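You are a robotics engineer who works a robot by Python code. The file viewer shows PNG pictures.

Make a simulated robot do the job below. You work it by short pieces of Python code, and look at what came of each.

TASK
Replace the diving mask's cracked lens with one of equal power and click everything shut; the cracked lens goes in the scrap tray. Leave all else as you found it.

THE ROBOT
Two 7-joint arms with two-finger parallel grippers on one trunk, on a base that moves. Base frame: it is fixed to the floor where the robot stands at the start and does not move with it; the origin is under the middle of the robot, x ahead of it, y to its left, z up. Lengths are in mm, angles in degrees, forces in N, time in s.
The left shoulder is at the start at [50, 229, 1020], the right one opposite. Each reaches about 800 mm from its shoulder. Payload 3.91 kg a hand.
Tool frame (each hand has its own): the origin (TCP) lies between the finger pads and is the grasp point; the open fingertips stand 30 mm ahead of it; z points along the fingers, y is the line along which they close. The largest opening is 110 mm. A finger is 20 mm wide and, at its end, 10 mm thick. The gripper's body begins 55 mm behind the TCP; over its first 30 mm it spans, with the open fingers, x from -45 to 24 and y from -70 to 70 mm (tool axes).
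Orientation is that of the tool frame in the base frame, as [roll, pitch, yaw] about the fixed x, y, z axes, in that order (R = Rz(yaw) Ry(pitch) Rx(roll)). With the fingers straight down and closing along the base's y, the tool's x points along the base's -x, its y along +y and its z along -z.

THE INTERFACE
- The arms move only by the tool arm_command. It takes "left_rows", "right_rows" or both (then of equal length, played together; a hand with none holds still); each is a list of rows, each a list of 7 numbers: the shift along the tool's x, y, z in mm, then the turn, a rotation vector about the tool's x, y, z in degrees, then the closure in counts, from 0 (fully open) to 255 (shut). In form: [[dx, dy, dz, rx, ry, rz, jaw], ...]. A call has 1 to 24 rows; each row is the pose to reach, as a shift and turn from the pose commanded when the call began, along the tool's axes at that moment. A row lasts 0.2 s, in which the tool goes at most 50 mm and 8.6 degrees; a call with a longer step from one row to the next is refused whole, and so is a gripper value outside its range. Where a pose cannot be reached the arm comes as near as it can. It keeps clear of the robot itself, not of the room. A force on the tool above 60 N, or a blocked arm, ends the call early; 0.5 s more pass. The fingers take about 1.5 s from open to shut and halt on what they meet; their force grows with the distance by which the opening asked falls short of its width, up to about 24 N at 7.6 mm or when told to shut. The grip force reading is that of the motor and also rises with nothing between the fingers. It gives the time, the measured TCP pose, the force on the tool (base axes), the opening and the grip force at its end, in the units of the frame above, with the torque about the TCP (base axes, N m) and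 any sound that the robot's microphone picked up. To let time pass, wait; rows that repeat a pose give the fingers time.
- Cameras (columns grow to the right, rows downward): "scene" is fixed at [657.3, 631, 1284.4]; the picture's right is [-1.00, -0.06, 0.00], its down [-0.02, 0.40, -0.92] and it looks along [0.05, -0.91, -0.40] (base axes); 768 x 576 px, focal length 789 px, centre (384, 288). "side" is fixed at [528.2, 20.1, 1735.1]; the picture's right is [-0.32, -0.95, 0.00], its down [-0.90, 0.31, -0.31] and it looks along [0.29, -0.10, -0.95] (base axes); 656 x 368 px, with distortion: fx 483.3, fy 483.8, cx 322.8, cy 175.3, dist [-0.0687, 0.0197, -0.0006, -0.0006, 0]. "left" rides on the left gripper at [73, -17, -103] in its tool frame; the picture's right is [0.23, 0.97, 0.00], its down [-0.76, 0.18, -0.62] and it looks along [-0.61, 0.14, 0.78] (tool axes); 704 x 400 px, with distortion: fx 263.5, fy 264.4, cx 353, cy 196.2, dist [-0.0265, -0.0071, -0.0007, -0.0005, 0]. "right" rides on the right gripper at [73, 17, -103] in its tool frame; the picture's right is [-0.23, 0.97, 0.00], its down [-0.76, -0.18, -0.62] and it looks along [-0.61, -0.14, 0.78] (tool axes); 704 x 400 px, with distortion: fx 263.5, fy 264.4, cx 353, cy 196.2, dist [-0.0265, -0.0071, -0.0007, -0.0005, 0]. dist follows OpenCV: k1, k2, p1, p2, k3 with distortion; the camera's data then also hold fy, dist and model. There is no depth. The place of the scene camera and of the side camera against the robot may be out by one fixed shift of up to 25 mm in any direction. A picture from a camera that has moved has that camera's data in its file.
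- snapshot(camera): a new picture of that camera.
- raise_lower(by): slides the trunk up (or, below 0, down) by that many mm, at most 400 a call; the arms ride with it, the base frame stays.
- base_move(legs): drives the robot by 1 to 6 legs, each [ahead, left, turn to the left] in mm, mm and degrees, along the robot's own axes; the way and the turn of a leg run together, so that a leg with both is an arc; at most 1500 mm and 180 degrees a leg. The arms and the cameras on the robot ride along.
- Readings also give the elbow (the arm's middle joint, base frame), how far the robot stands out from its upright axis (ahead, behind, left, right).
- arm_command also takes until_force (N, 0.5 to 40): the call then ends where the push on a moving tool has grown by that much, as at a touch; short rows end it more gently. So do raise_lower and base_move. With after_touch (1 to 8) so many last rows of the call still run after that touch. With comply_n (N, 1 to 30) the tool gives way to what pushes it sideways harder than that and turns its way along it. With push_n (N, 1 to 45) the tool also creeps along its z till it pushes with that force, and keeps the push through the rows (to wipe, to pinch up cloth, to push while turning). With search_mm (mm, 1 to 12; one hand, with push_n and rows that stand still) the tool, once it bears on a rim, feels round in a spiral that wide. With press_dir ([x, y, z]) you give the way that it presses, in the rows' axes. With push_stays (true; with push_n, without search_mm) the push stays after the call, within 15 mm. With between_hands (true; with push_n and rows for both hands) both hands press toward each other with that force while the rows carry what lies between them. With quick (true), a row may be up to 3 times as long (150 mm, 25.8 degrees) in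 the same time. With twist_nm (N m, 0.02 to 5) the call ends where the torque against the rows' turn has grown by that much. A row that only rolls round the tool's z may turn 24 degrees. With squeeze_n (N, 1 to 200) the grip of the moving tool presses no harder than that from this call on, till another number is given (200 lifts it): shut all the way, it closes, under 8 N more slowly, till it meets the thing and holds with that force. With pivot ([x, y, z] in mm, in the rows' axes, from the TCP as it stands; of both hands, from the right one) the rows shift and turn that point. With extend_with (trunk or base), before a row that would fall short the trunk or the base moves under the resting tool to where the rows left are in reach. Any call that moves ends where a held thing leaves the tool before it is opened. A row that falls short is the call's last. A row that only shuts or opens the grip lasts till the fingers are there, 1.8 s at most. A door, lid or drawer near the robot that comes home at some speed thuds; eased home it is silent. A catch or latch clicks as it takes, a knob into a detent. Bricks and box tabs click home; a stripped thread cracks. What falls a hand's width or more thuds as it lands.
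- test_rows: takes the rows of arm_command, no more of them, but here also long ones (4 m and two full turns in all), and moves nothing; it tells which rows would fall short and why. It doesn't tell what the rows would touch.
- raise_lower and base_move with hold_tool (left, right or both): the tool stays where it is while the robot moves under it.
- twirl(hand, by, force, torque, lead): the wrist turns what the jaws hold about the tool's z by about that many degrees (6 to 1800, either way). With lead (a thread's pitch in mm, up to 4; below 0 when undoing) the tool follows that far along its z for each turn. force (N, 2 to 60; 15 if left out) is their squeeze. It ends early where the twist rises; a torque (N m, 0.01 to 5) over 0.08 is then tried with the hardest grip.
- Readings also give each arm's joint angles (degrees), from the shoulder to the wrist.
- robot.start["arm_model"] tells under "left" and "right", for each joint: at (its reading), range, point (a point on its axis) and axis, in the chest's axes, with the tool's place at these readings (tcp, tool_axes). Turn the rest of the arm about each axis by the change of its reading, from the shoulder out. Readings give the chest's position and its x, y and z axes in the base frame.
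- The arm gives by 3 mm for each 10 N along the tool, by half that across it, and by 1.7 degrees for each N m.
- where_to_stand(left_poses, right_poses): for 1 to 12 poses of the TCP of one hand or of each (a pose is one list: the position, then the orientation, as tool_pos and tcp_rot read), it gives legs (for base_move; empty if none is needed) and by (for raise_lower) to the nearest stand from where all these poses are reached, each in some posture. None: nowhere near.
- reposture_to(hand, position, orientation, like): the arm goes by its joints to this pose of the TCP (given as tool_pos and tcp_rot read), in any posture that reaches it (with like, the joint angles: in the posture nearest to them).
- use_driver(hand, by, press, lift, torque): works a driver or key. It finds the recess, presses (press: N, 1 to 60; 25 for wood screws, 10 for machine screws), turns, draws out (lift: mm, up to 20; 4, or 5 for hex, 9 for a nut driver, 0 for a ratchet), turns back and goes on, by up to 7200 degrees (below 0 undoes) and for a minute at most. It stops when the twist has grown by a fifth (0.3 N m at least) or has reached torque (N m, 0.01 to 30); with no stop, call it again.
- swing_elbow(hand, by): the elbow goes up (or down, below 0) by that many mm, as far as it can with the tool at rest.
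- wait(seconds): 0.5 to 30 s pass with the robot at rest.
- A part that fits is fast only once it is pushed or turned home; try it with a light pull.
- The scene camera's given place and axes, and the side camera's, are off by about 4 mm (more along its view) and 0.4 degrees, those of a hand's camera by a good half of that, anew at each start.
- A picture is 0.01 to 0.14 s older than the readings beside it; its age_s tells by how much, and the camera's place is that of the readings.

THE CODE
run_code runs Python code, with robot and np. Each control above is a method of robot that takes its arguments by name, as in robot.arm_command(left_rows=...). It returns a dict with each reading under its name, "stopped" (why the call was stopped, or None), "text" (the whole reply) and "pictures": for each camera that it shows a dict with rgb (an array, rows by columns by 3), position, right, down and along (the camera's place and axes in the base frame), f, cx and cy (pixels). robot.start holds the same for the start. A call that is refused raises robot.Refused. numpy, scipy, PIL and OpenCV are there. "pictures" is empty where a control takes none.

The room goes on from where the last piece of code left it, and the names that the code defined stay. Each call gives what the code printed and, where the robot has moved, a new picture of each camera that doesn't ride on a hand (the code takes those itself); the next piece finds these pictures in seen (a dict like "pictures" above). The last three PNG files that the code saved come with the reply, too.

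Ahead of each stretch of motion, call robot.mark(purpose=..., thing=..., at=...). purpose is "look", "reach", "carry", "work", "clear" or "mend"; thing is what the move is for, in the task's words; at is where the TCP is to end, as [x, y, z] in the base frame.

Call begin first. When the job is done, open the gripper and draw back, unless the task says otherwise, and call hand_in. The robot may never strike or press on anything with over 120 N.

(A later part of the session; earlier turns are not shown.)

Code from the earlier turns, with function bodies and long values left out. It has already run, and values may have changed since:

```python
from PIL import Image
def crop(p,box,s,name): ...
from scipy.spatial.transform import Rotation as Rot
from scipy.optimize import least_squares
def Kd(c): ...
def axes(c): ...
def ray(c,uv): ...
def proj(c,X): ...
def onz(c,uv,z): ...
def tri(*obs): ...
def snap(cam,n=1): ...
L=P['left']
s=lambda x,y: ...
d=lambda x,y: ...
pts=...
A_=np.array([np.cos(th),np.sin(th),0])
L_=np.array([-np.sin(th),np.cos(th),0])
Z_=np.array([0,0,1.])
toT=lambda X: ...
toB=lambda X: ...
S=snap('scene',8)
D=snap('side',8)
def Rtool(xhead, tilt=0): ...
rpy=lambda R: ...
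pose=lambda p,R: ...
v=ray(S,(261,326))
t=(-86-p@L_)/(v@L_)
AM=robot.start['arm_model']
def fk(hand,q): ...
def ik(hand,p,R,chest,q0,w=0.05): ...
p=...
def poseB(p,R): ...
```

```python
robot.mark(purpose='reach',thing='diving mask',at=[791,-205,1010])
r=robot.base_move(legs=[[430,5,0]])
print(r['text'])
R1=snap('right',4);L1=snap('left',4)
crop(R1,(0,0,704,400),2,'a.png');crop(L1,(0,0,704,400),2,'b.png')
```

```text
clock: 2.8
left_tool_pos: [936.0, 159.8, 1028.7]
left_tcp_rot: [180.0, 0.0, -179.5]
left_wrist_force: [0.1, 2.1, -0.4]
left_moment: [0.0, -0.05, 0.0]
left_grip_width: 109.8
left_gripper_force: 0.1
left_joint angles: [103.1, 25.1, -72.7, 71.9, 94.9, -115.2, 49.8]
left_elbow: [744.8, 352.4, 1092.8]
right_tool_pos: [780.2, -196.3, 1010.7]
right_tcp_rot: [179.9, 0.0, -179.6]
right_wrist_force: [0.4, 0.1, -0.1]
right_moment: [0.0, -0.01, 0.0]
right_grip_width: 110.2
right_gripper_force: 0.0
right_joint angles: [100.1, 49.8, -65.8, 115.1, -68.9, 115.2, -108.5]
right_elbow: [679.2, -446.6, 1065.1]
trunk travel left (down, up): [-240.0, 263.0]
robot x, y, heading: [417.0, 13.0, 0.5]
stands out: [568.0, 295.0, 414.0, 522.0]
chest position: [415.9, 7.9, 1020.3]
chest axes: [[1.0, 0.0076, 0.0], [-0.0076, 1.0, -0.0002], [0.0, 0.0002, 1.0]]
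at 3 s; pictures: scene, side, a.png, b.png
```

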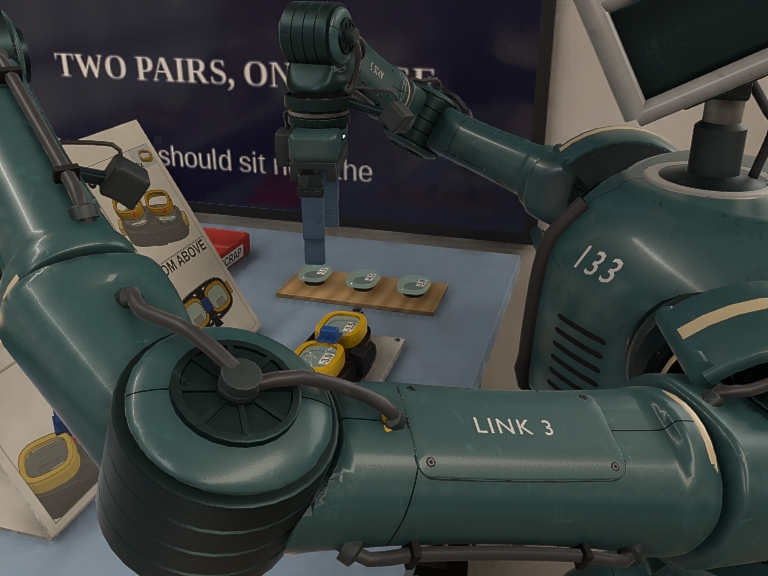

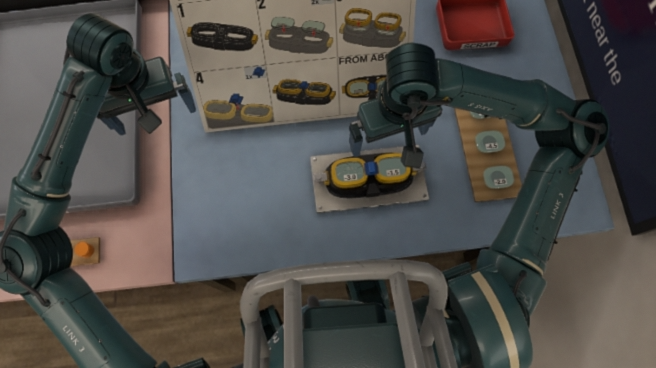

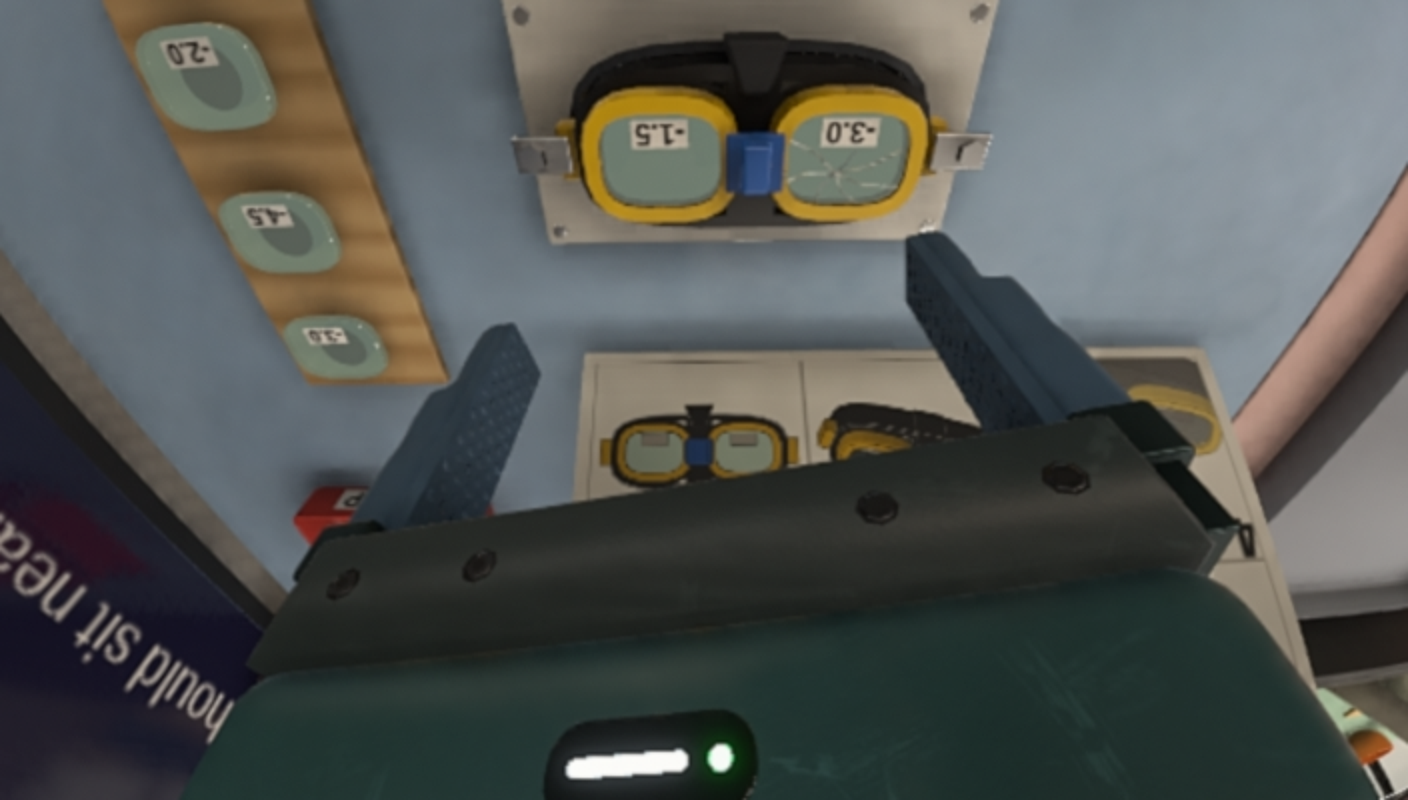

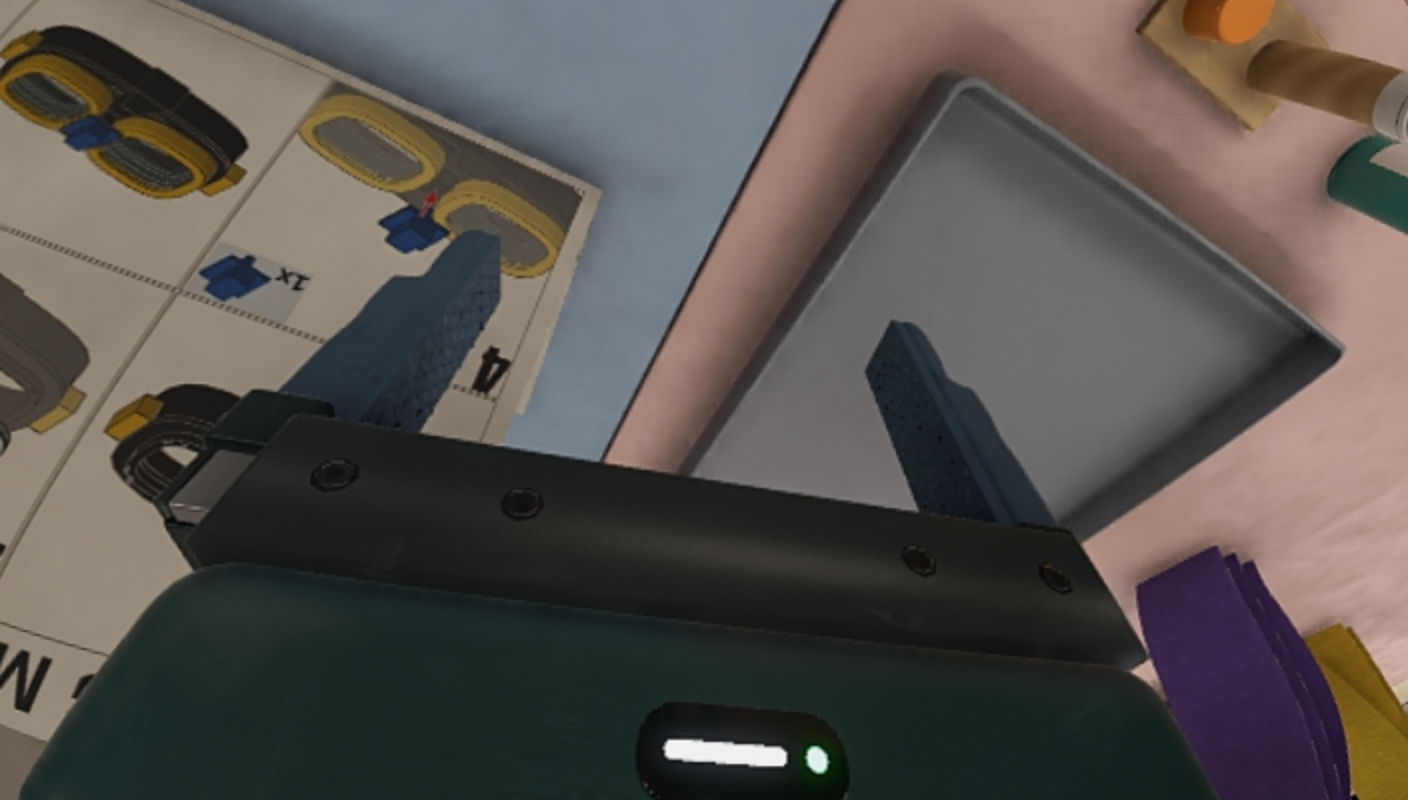

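```python
st=r
print({k:v for k,v in R1.items() if k!='rgb'})
crop(R1,(245,0,505,130),6,'a.png');crop(R1,(50,0,240,200),5,'b.png');crop(L1,(80,80,240,170),8,'c.png')
for k,uv in {'scrNR':(521/2,15/2),'scrNL':(979/2,12/2),'clip':(759/2,166/2),'lab30':(850/2,132/2),'lab15':(660/2,134/2),'sp far':(326/2,336/2),'sp mid':(268/2,216/2),'sp near':(189/2,52/2)}.items():
    X,e=tri((S,pts[k][0]),(D,pts[k][1]));X2,e2=tri((S,pts[k][0]),(R1,uv));print(k,toT(X),toT(onz(R1,uv,X[2])),toT(X2),e2)
for k,a,b in [('scrNR',(521/2,15/2),(59/2,295/2)),('clip',(759/2,166/2),(172/2,449/2)),('lab15',(660/2,134/2),(116/2,407/2))]:
    X,e=tri((R1,a),(L,b));print(k,toT(X),e)
```

```text
{'position': array([ 707.3, -180.5, 1113.4]), 'right': array([0.22, 0.98, 0.  ]), 'down': array([ 0.76, -0.17,  0.62]), 'along': array([ 0.61, -0.13, -0.78]), 'f': 263.5, 'cx': 353.0, 'cy': 196.2, 'fy': 264.4, 'dist': array([-0.03, -0.01, -0.  , -0.  ,  0.  ]), 'model': 'radial', 'age_s': 0.028}
scrNR [736.08 -87.18 828.04] [742.32 -99.78 828.04] [ 739.22 -103.83  817.71] [3.7, 3.7]
scrNL [734.61 118.04 828.4 ] [739.47 105.04 828.4 ] [737.24 107.65 820.52] [2.6, 2.6]
clip [786.92  16.19 887.09] [791.2    4.59 887.09] [789.9    4.52 880.59] [3.0, 3.0]
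lab30 [775.98  56.33 869.63] [781.68  44.42 869.63] [779.65  45.19 862.88] [3.5, 3.5]
lab15 [776.31 -25.29 869.49] [783.02 -36.85 869.49] [780.38 -38.32 862.13] [4.3, 4.3]
sp far [ 891.62 -236.06  844.46] [ 900.41 -247.88  844.46] [ 897.05 -251.63  838.48] [6.1, 6.1]
sp mid [ 818.13 -235.18  843.29] [ 826.64 -247.86  843.29] [ 825.03 -257.68  832.51] [5.4, 5.4]
sp near [ 743.07 -236.47  842.68] [ 750.69 -249.7   842.68] [ 747.84 -264.16  828.15] [4.3, 4.3]
scrNR [742.38 -99.23 829.36] [0.2, 0.2]
clip [793.     5.76 882.75] [0.9, 0.9]
lab15 [782.79 -36.4  871.56] [0.4, 0.4]
at 3 s; pictures: a.png, b.png, c.png
```

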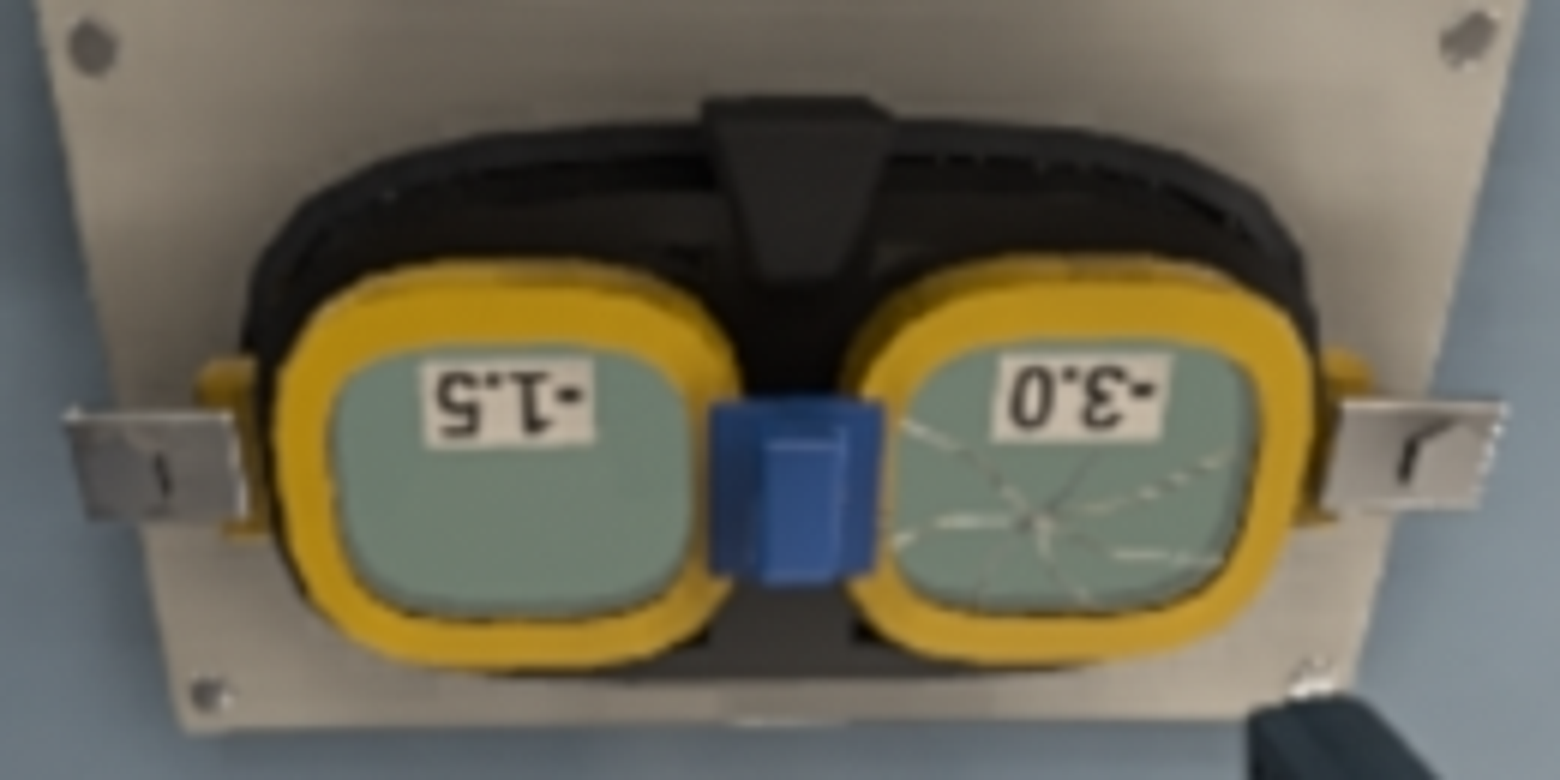

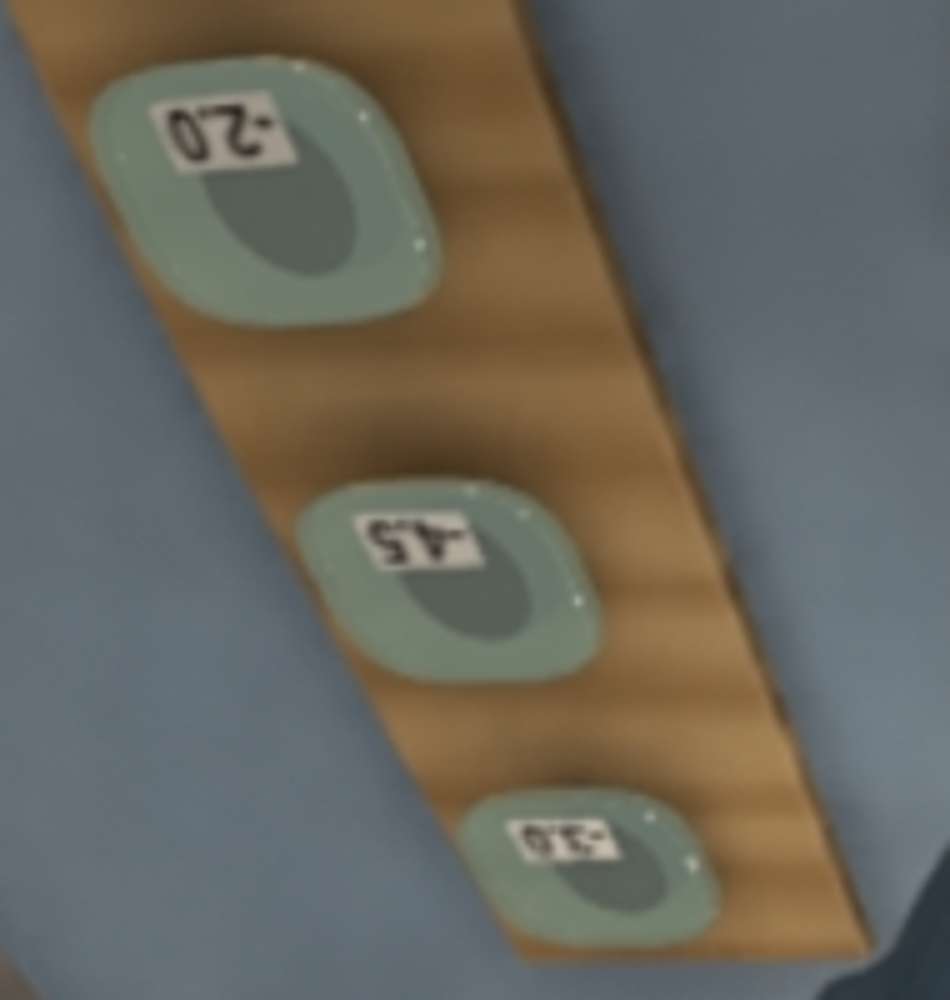

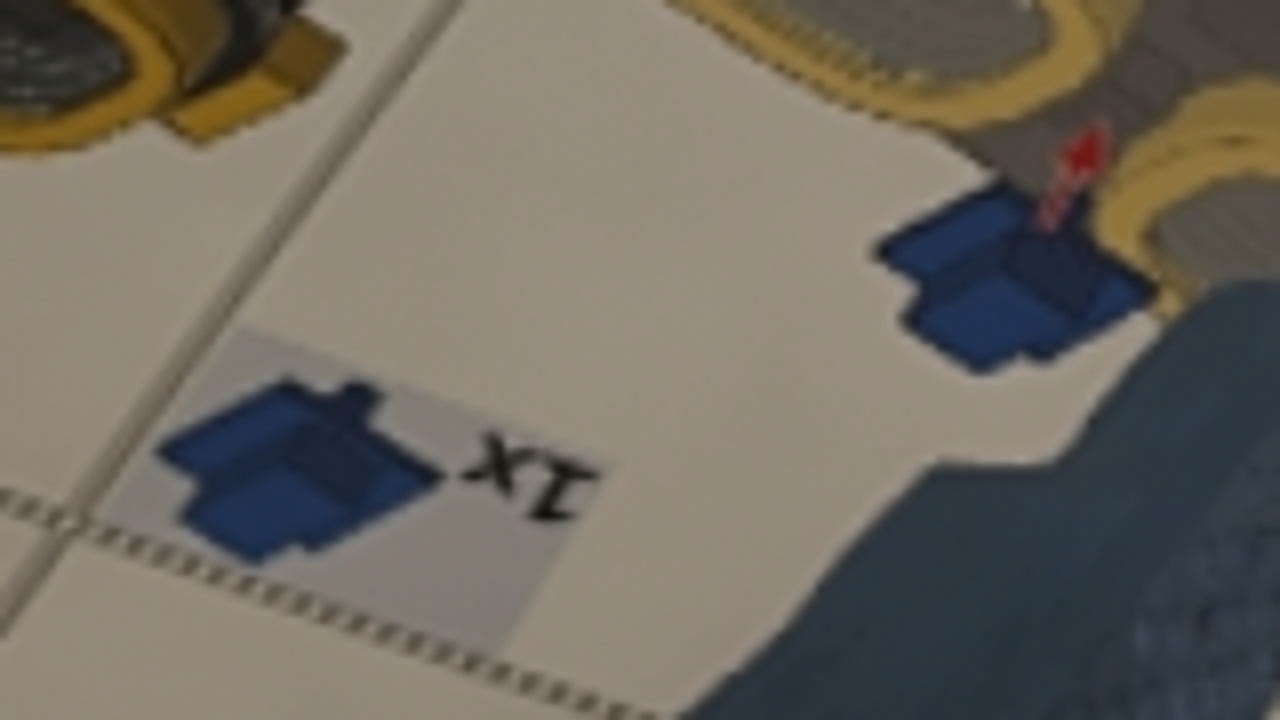

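```python
from scipy.spatial.transform import Slerp
def meas(h,r=None):
    r=r or st; return np.array(r[h+'_tool_pos'],float),Rot.from_euler('xyz',r[h+'_tcp_rot'],degrees=True).as_matrix()
cnt=lambda w:float(np.clip(255*(1-w/110),0,255))
cmd={h:[*meas(h),110.] for h in('left','right')}
def sync(h): cmd[h][0],cmd[h][1]=meas(h)
def rows_for(h,wps,n,R=None,w=None,rspan=(0,1),wspan=(0,1),blend=25,ease=True):
    p0,R0,w0=cmd[h]; R=R0 if R is None else R; w=w0 if w is None else w
    Pn=np.array([p0]+[toB(p) for p in wps])
    seg=np.linalg.norm(np.diff(Pn,axis=0),axis=1)
    pts_=[Pn[0]]
    for i in range(1,len(Pn)-1):
        b=min(blend,seg[i-1]/2,seg[i]/2);a_=Pn[i]+(Pn[i-1]-Pn[i])*b/seg[i-1];c_=Pn[i]+(Pn[i+1]-Pn[i])*b/seg[i]
        pts_+=[(1-t)**2*a_+2*t*(1-t)*Pn[i]+t*t*c_ for t in np.linspace(0,1,9)]
    pts_=np.array(pts_+[Pn[-1]]);sl=np.r_[0,np.cumsum(np.linalg.norm(np.diff(pts_,axis=0),axis=1)+1e-9)]
    rv=Rot.from_matrix(R0.T@R).as_rotvec(degrees=True);rows=[]
    for k in range(1,n+1):
        t=k/n;u=(0.35*t+0.65*(3*t*t-2*t**3)) if ease else t
        p=np.array([np.interp(u*sl[-1],sl,pts_[:,j]) for j in range(3)])
        ur=np.clip((t-rspan[0])/(rspan[1]-rspan[0]),0,1);ur=0.6*ur+0.4*(3*ur*ur-2*ur**3);uw=np.clip((t-wspan[0])/(wspan[1]-wspan[0]),0,1)
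        rows.append([float(v) for v in [*(R0.T@(p-p0)),*(rv*ur)]]+[int(round(cnt(w0+(w-w0)*uw)))])
    return rows,[Pn[-1],R,w]
def show(h,r=None):
    r=r or st;p,R=meas(h,r)
    print(h,'T',toT(p),'cmd',toT(cmd[h][0]),'rot',r[h+'_tcp_rot'],'F',toT(r[h+'_wrist_force']),'M',toT(r[h+'_moment']),'w',r[h+'_grip_width'],'gf',r[h+'_gripper_force'],'elb',toT(r[h+'_elbow']))
def go(left=None,right=None,test=False,**kw):
    global st
    a={};
    if left:a['left_rows']=left[0]
    if right:a['right_rows']=right[0]
    if test: print(robot.test_rows(**a)['text']);return
    st=robot.arm_command(**a,**kw)
    for h,v in(('left',left),('right',right)):
        if v: cmd[h]=list(v[1]);show(h)
    print('stopped:',st['stopped'],'|',[l for l in st['text'].split('\n') if not l.startswith(('left_','right_','trunk','robot x','stands','chest'))])
    return st
def mark(purpose,thing,p): robot.mark(purpose=purpose,thing=thing,at=[float(v) for v in toB(p)])
MH=0.8
lm=rows_for('left',[[791.5,30,975],[791.5,5,950]],14,Rtool(180+MH),36)
rm=rows_for('right',[[850,-215,965]],14,Rtool(90+MH),90)
go(lm,rm,test=True)
print(np.abs(np.diff(np.array(rm[0]),axis=0)).max(0),np.abs(np.diff(np.array(lm[0]),axis=0)).max(0))
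```

```text
every row is in reach
[ 0.1  19.13  4.27  0.01  0.01  8.76  4.  ] [16.58 31.61 12.36  0.    0.    1.08 13.  ]
at 3 s; pictures: scene, side
```

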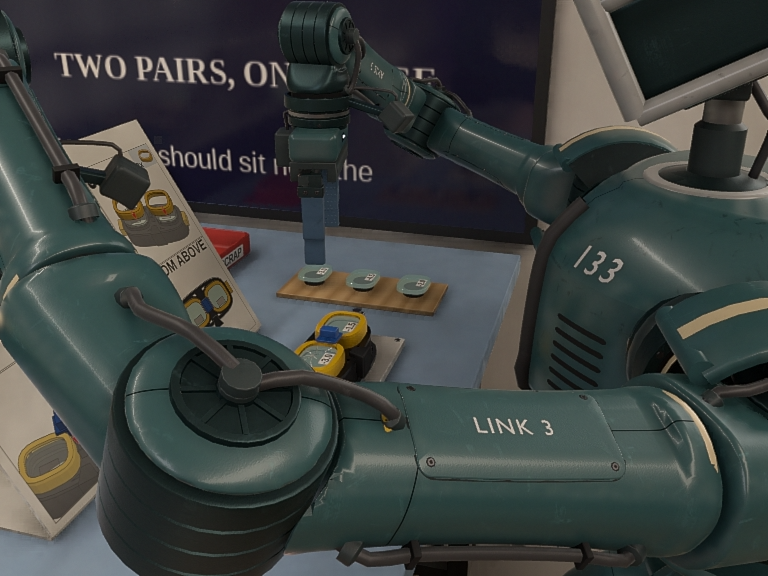

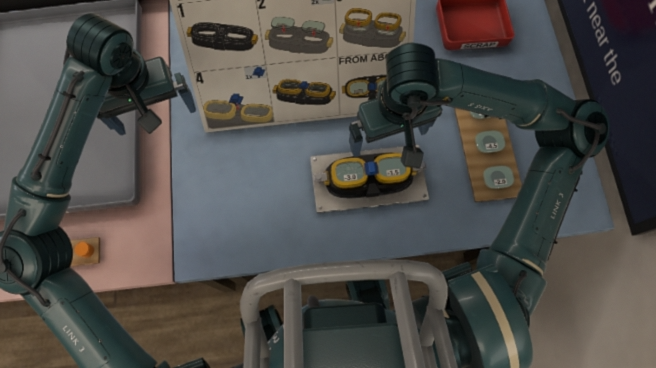

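```python
lm=rows_for('left',[[791.5,30,975],[791.5,5,950]],15,Rtool(180+MH),36)
rm=rows_for('right',[[850,-215,965]],15,Rtool(90+MH),90)
mark('reach',"mask's blue clip",[791.5,5,909])
go(lm,rm)
R2=snap('right',4);L2=snap('left',4);st2=st
crop(R2,(0,0,704,400),2,'a.png');crop(L2,(0,0,704,400),2,'b.png')
```

```text
left T [791.52   4.73 952.6 ] cmd [791.5   5.  950. ] rot [179.8, -0.2, 167.9] F [-0.8   1.25  0.1 ] M [ 0.01  0.   -0.02] w 35.8 gf 0.0 elb [ 692.95  286.84 1115.1 ]
right T [ 851.08 -214.1   966.2 ] cmd [ 850. -215.  965.] rot [-179.9, -0.1, 77.9] F [-0.16  0.27 -0.1 ] M [-0.01 -0.01  0.  ] w 91.4 gf 0.0 elb [ 637.65 -392.65 1046.4 ]
stopped: None | ['clock: 6.1', "left joints allow a turn about the tool's z of: [250.0, -100.0]", "right joints allow a turn about the tool's z of: [220.0, -120.0]"]
at 6 s; pictures: scene, side, a.png, b.png
```

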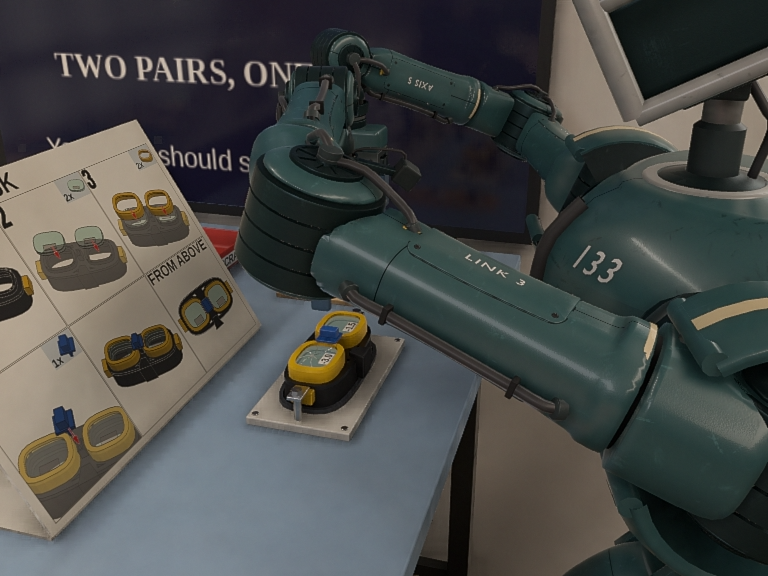

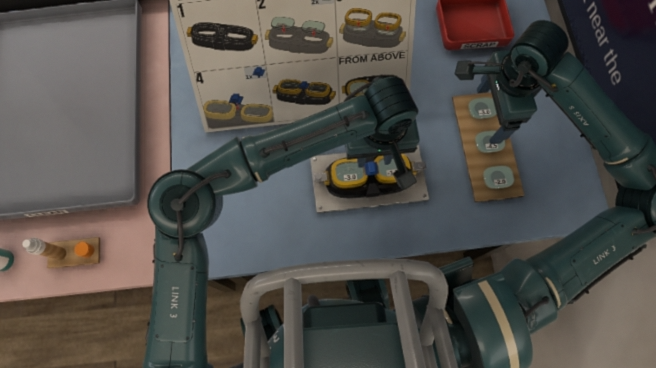

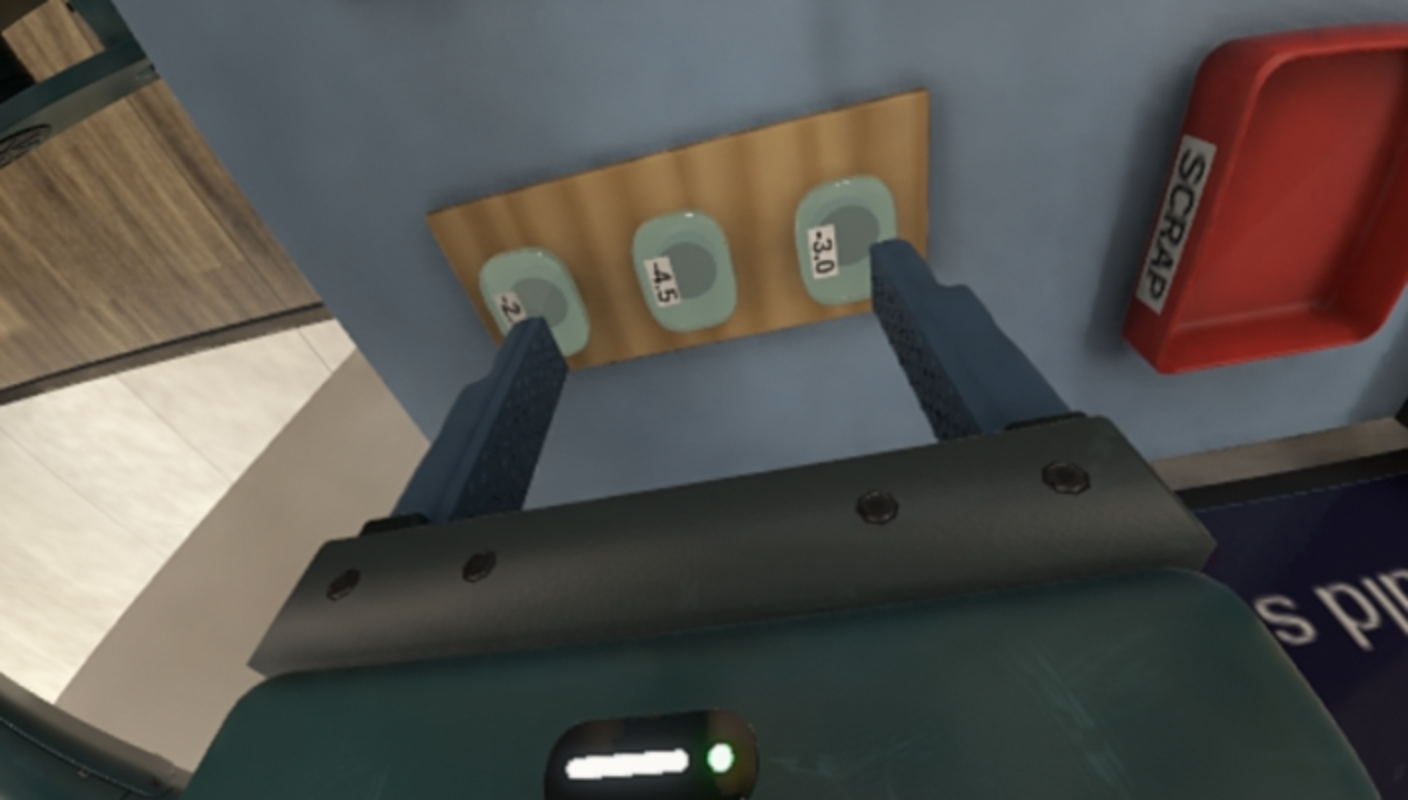

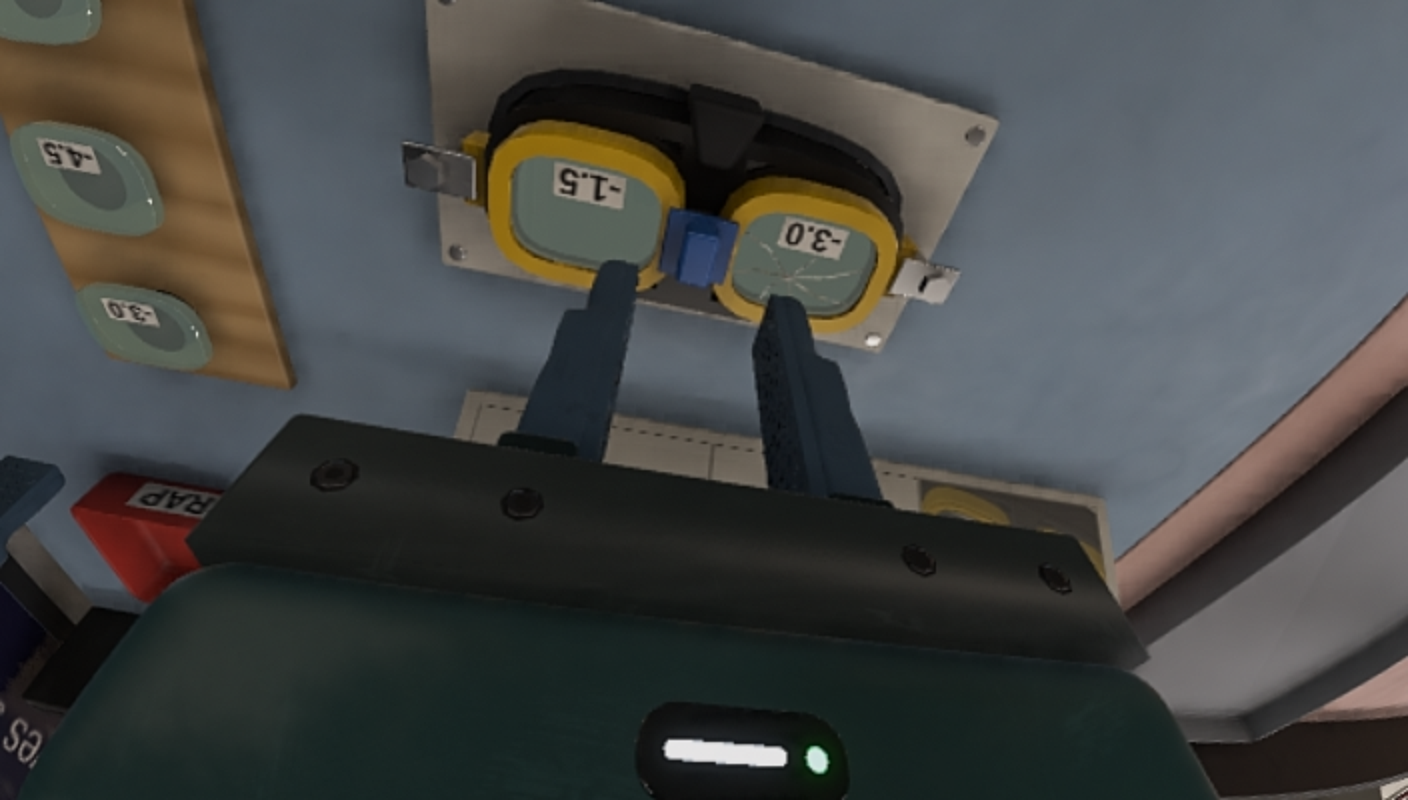

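```python
from PIL import ImageDraw
def over(c,box,sc,name,pts3=(),lines=(),grid=True):
    im=Image.fromarray(c['rgb']).crop(box);im=im.resize((im.width*sc,im.height*sc),Image.BICUBIC);dr=ImageDraw.Draw(im)
    f=lambda X:(proj(c,np.atleast_2d(X))-box[:2])*sc
    for X in pts3:
        u=f(X)[0];dr.ellipse([u[0]-2,u[1]-2,u[0]+2,u[1]+2],fill='red')
    for ln in lines: dr.line([tuple(u) for u in f(np.array(ln))],fill=(255,0,0),width=1)
    im.save(name)
def fing(h,r):
    p,R=meas(h,r);w=r[h+'_grip_width']/2
    return [[p+R@np.array(v) for v in [(10,sg*w,0),(10,sg*w,30),(10,sg*(w+10),30),(10,sg*w,30),(-10,sg*w,30),(-10,sg*w,0)]] for sg in(1,-1)]
def bright(c,g=0.6):
    c=dict(c);c['rgb']=(255*(c['rgb']/255.)**g).astype(np.uint8);return c
over(bright(L2),(260,60,460,200),7,'a.png',lines=fing('left',st2))
over(bright(R2),(230,70,490,220),6,'b.png',lines=fing('right',st2))
over(bright(L1),(200,100,500,230),5,'c.png',lines=fing('left',r if 'left_tool_pos' in r else st))
```

```text
at 6 s; pictures: a.png, b.png, c.png
```

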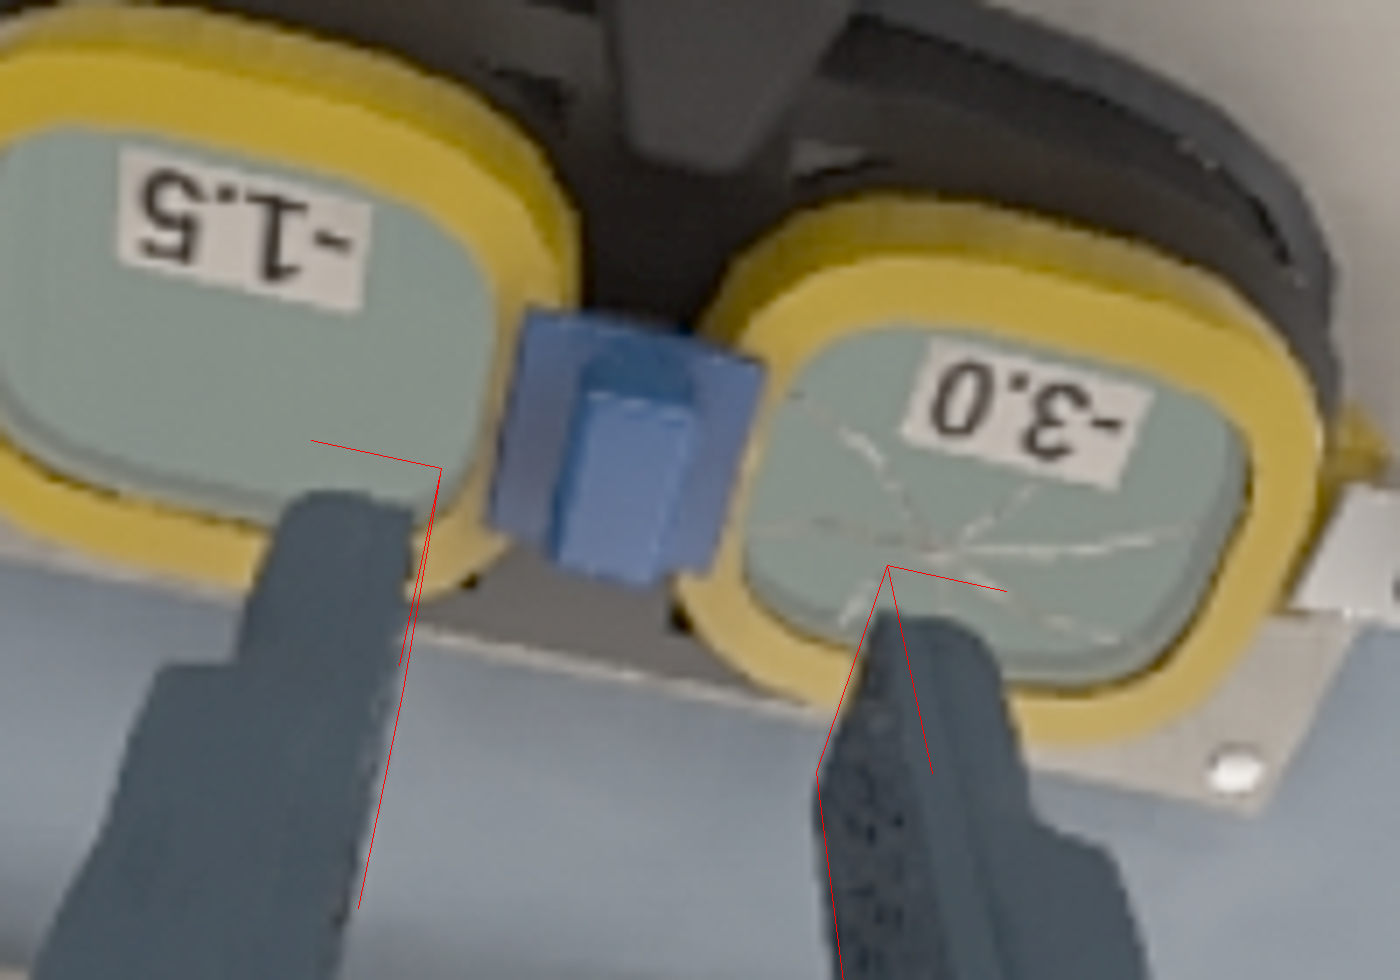

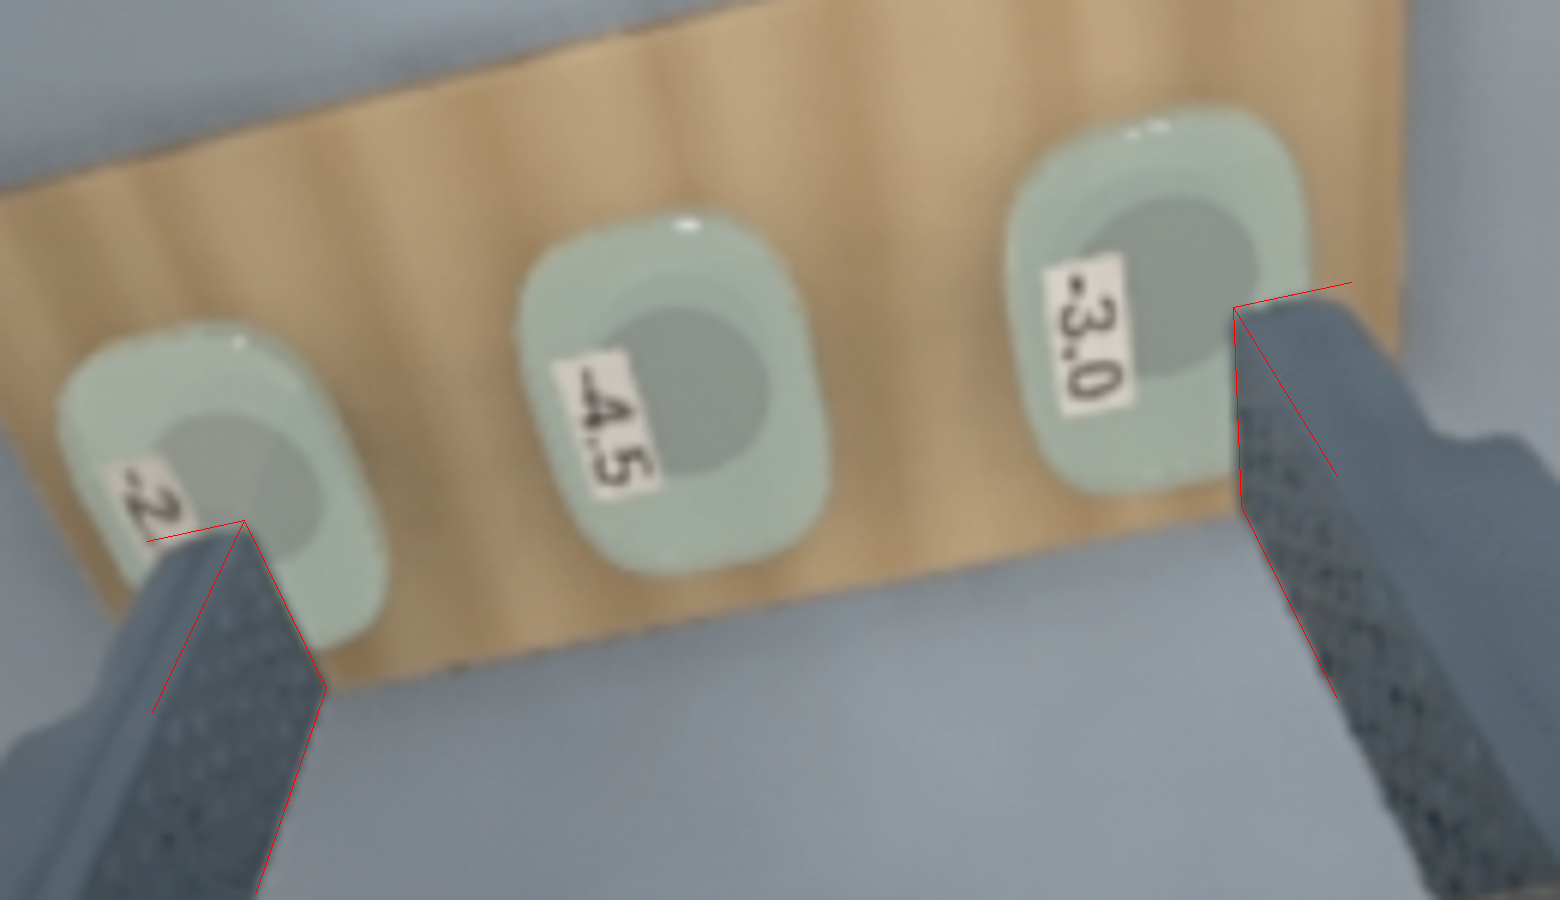

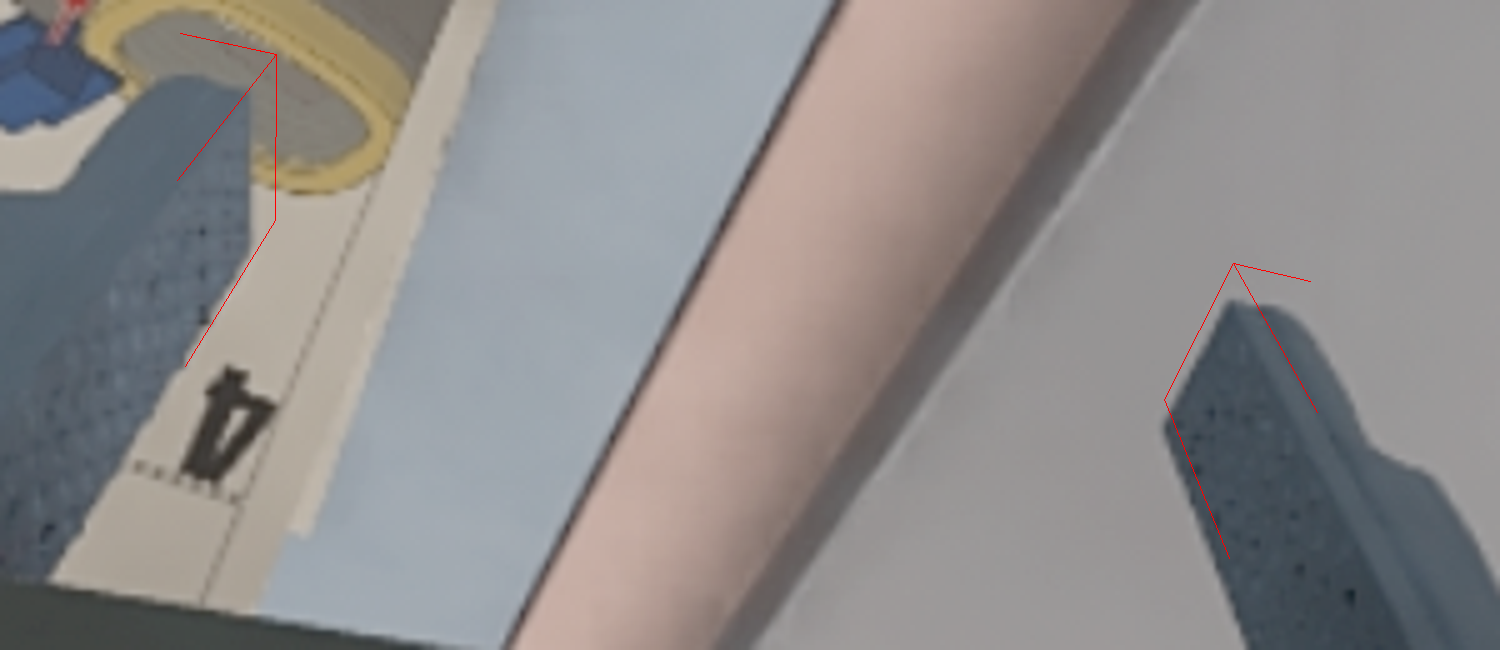

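```python
cp=lambda x0,y0,sc:(lambda x,y:(x0+x/sc,y0+y/sc))
views={'S':(S,'scene'),'D':(D,'side'),'L':(L,'left'),'L1':(L1,'left'),'L2':(L2,'left'),'R1':(R1,'right'),'R2':(R2,'right')}
obs=[]
def add(v,f,**k):
    for n,uv in k.items(): obs.append((v,n,f(*uv)))
add('L2',cp(260,60,7),aNR=(121,146),aNL=(371,204),aFL=(361,313),aFR=(117,259),bNR=(932,340),bNL=(1153,387),bFL=(1115,489),bFR=(901,443),kNR=(588,392),kNL=(694,413),kFL=(657,587),kFR=(558,566),fNR=(524,314),fNL=(765,366),fFL=(715,575),fFR=(487,527),scrFL=(1236,772))
add('L2',cp(0,0,2),scrNL=(975,134),scrFR=(458,252),spmid=(68,155),spfar=(131,313),plateNL=(998,121))
add('R1',cp(245,0,6),aNR=(420,361),aNL=(594,357),aFL=(596,445),aFR=(426,449),bNR=(1001,353),bNL=(1173,353),bFL=(1161,441),bFR=(992,442),kNR=(765,442),kNL=(846,442),kFL=(843,585),kFR=(765,586),fNR=(710,404),fNL=(885,402),fFL=(878,572),fFR=(712,575),scrNR=(93,46),scrNL=(1468,38),scrFR=(211,693),scrFL=(1313,683))
add('R1',cp(50,0,5),cNR=(352,514),cNL=(463,510),cFL=(487,566),cFR=(376,570),dNR=(505,822),dNL=(604,819),dFL=(622,860),dFR=(524,863),spmid=(420,540),spfar=(564,841),spnear=(224,131),boardFL=(868,957))
add('R2',cp(230,70,6),cNL=(550,362),cFL=(627,346),cFR=(664,486),cNR=(592,501),dNL=(1043,267),dFL=(1122,252),dFR=(1137,403),dNR=(1063,417),spmid=(609,425),spfar=(1092,336))
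add('R2',cp(0,0,2),boardFL=(928,90),boardNL=(427,216))
add('S',cp(275,300,9),bFL=(388,573),bNL=(472,582),bNR=(535,484),bFR=(452,474),aFL=(607,277),aNR=(742,203),aFR=(662,195),kFL=(408,271),kNL=(543,283),kNR=(572,243),kFR=(440,231),fFL=(365,357),fNL=(537,378),fNR=(612,295))
for k in ['plate NL','scrFL','scrNL','scrNR','sp far','sp mid','sp near','board FL','board NL']:
    obs.append(('S',k.replace(' ',''),pts[k][0]));obs.append(('D',k.replace(' ',''),pts[k][1]))
obs.append(('D','scrFR',d(629,391)));obs.append(('L','scrNR',(29.5,147.5)))
fobs=[]
def addf(v,h,r_,f,l):
    p,R=meas(h,r_);w=r_[h+'_grip_width']/2
    for (x,sg),uv in l: fobs.append((v,p+R@np.array([x,sg*w,30]),f(*uv)))
addf('L2','left',st2,cp(260,60,7),[((10,-1),(415,509)),((10,1),(879,609)),((-10,1),(812,805))])
addf('L1','left',r,cp(200,100,5),[((10,-1),(249,86)),((-10,-1),(250,247)),((10,1),(1231,299)),((-10,1),(1163,428))])
addf('R2','right',st2,cp(230,70,6),[((10,-1),(244,524)),((-10,-1),(327,688)),((10,1),(1234,311)),((-10,1),(1239,507))])
def adj(c,x):
    c=dict(c);M=axes(c);c['position']=c['position']+M@x[:3];M=M@Rot.from_rotvec(np.radians(x[3:6])).as_matrix();c['right'],c['down'],c['along']=M.T;return c
def ba():
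    global CAL,VC,PT
    names=sorted({o[1] for o in obs});cams=['scene','side','left','right'];vs=[v for v in views if views[v][1] in('left','right')]
    X0=np.array([tri(*[(views[v][0],uv) for v,n,uv in obs if n==k])[0] for k in names])
    def un(x): return dict(zip(cams,x[:24].reshape(4,6))),dict(zip(vs,x[24:24+6*len(vs)].reshape(-1,6))),dict(zip(names,x[24+6*len(vs):].reshape(-1,3)))
    def f(x):
        C,V,X=un(x);res=[]
        for v,(c,k) in views.items():
            c1=adj(c,C[k]);c2=adj(c1,V[v]) if v in V else c1
            o=[q for q in obs if q[0]==v]
            if o: res+=list(((proj(c2,np.array([X[q[1]] for q in o]))-np.array([q[2] for q in o]))/0.4).ravel())
            o=[q for q in fobs if q[0]==v]
            if o: res+=list(((proj(c1,np.array([q[1] for q in o]))-np.array([q[2] for q in o]))/0.6).ravel())
        for k in cams: res+=list(C[k]/([15]*3+[.4]*3 if k in('scene','side') else [2.5]*3+[.25]*3))
        for v in vs: res+=list(V[v]/([.4]*3+[.08]*3))
        return np.array(res)
    rr=least_squares(f,np.r_[np.zeros(24+6*len(vs)),X0.ravel()],loss='soft_l1');CAL,V,PT=un(rr.x)
    VC={v:(adj(adj(c,CAL[k]),V[v]) if v in V else adj(c,CAL[k])) for v,(c,k) in views.items()}
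    print('rms',np.sqrt(np.mean(rr.fun**2)));print(CAL);print(V)
ba()
for k,X in PT.items(): print(k,toT(X))
for g in 'abcdkf': print(g,toT(np.mean([PT[g+q] for q in('NR','NL','FL','FR')],0)))
```

```text
rms 0.7805586014830993
{'scene': array([-0.1 , -0.57,  5.23,  0.21, -0.4 , -0.14]), 'side': array([10.98, -3.15, -1.73, -0.12,  0.01,  0.1 ]), 'left': array([ 1.61, -3.85,  2.79, -0.01, -0.09,  0.05]), 'right': array([-0.02, -0.13,  0.09,  0.06,  0.  ,  0.28])}
{'L': array([-0.01,  0.09,  0.01, -0.02,  0.  , -0.03]), 'L1': array([ 0.,  0.,  0., -0.,  0.,  0.]), 'L2': array([-0.02, -0.16, -2.54,  0.04, -0.02,  0.04]), 'R1': array([-0.  , -0.86,  0.55,  0.04, -0.02,  0.07]), 'R2': array([ 0.57, -0.  , -0.36,  0.01,  0.07, -0.  ])}
aFL [788.12 -23.98 866.58]
aFR [788.57 -48.6  866.74]
aNL [775.83 -24.14 870.69]
aNR [777.11 -48.65 867.29]
bFL [787.51  58.31 866.48]
bFR [787.82  33.7  867.21]
bNL [775.94  57.79 866.62]
bNR [776.5   33.38 867.28]
boardFL [ 949.57 -195.87  822.54]
boardNL [ 719.97 -198.71  821.14]
cFL [ 830.19 -234.47  842.29]
cFR [ 829.96 -258.    843.74]
cNL [ 818.26 -234.29  842.15]
cNR [ 818.18 -258.09  842.93]
dFL [ 903.96 -235.84  842.62]
dFR [ 904.25 -259.99  843.42]
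dNL [ 892.61 -235.81  842.09]
dNR [ 893.09 -260.31  842.38]
fFL [804.8   17.72 872.83]
fFR [804.99  -7.14 873.07]
fNL [781.41  16.66 872.82]
fNR [781.65  -7.88 872.83]
kFL [803.    10.94 882.2 ]
kFR [802.86   0.23 882.75]
kNL [784.04   9.94 882.6 ]
kNR [784.06  -0.7  883.22]
plateNL [732.29 114.35 822.73]
scrFL [840.24 108.52 824.73]
scrFR [842.81 -99.   821.44]
scrNL [739.5  107.36 824.56]
scrNR [741.33 -99.32 824.88]
spfar [ 898.83 -248.29  841.73]
spmid [ 824.15 -246.81  841.69]
spnear [ 748.89 -248.98  840.34]
a [782.41 -36.35 867.82]
b [781.94  45.8  866.9 ]
c [ 824.15 -246.21  842.78]
d [ 898.48 -247.99  842.63]
k [793.49   5.1  882.69]
f [793.21   4.84 872.89]
at 6 s; pictures: none, as the robot has not moved
```

```python
cmd['left'][0][2]=951.5
lm=rows_for('left',[[793.2,5.1,935],[793.2,5.1,921]],4,None,20)
go(lm)
L3=snap('left',4);st3=st
c=adj(L3,CAL['left'])
loop=lambda g:[PT[g+q] for q in('NR','NL','FL','FR','NR')]
over(bright(c),(260,70,460,210),7,'a.png',lines=fing('left',st)+[loop(g) for g in 'kfb'])
S3=snap('scene',4)
over(adj(S3,CAL['scene']),(285,285,375,385),9,'b.png',lines=fing('left',st))
```

```text
left T [791.72   4.77 920.9 ] cmd [793.2   5.1 921. ] rot [179.8, -0.2, 167.9] F [-0.46  0.2  -0.3 ] M [-0.02 -0.04 -0.02] w 19.9 gf 0.0 elb [ 699.07  289.68 1103.5 ]
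stopped: None | ['clock: 7.2', "left joints allow a turn about the tool's z of: [250.0, -100.0]"]
at 7 s; pictures: scene, side, a.png, b.png
```

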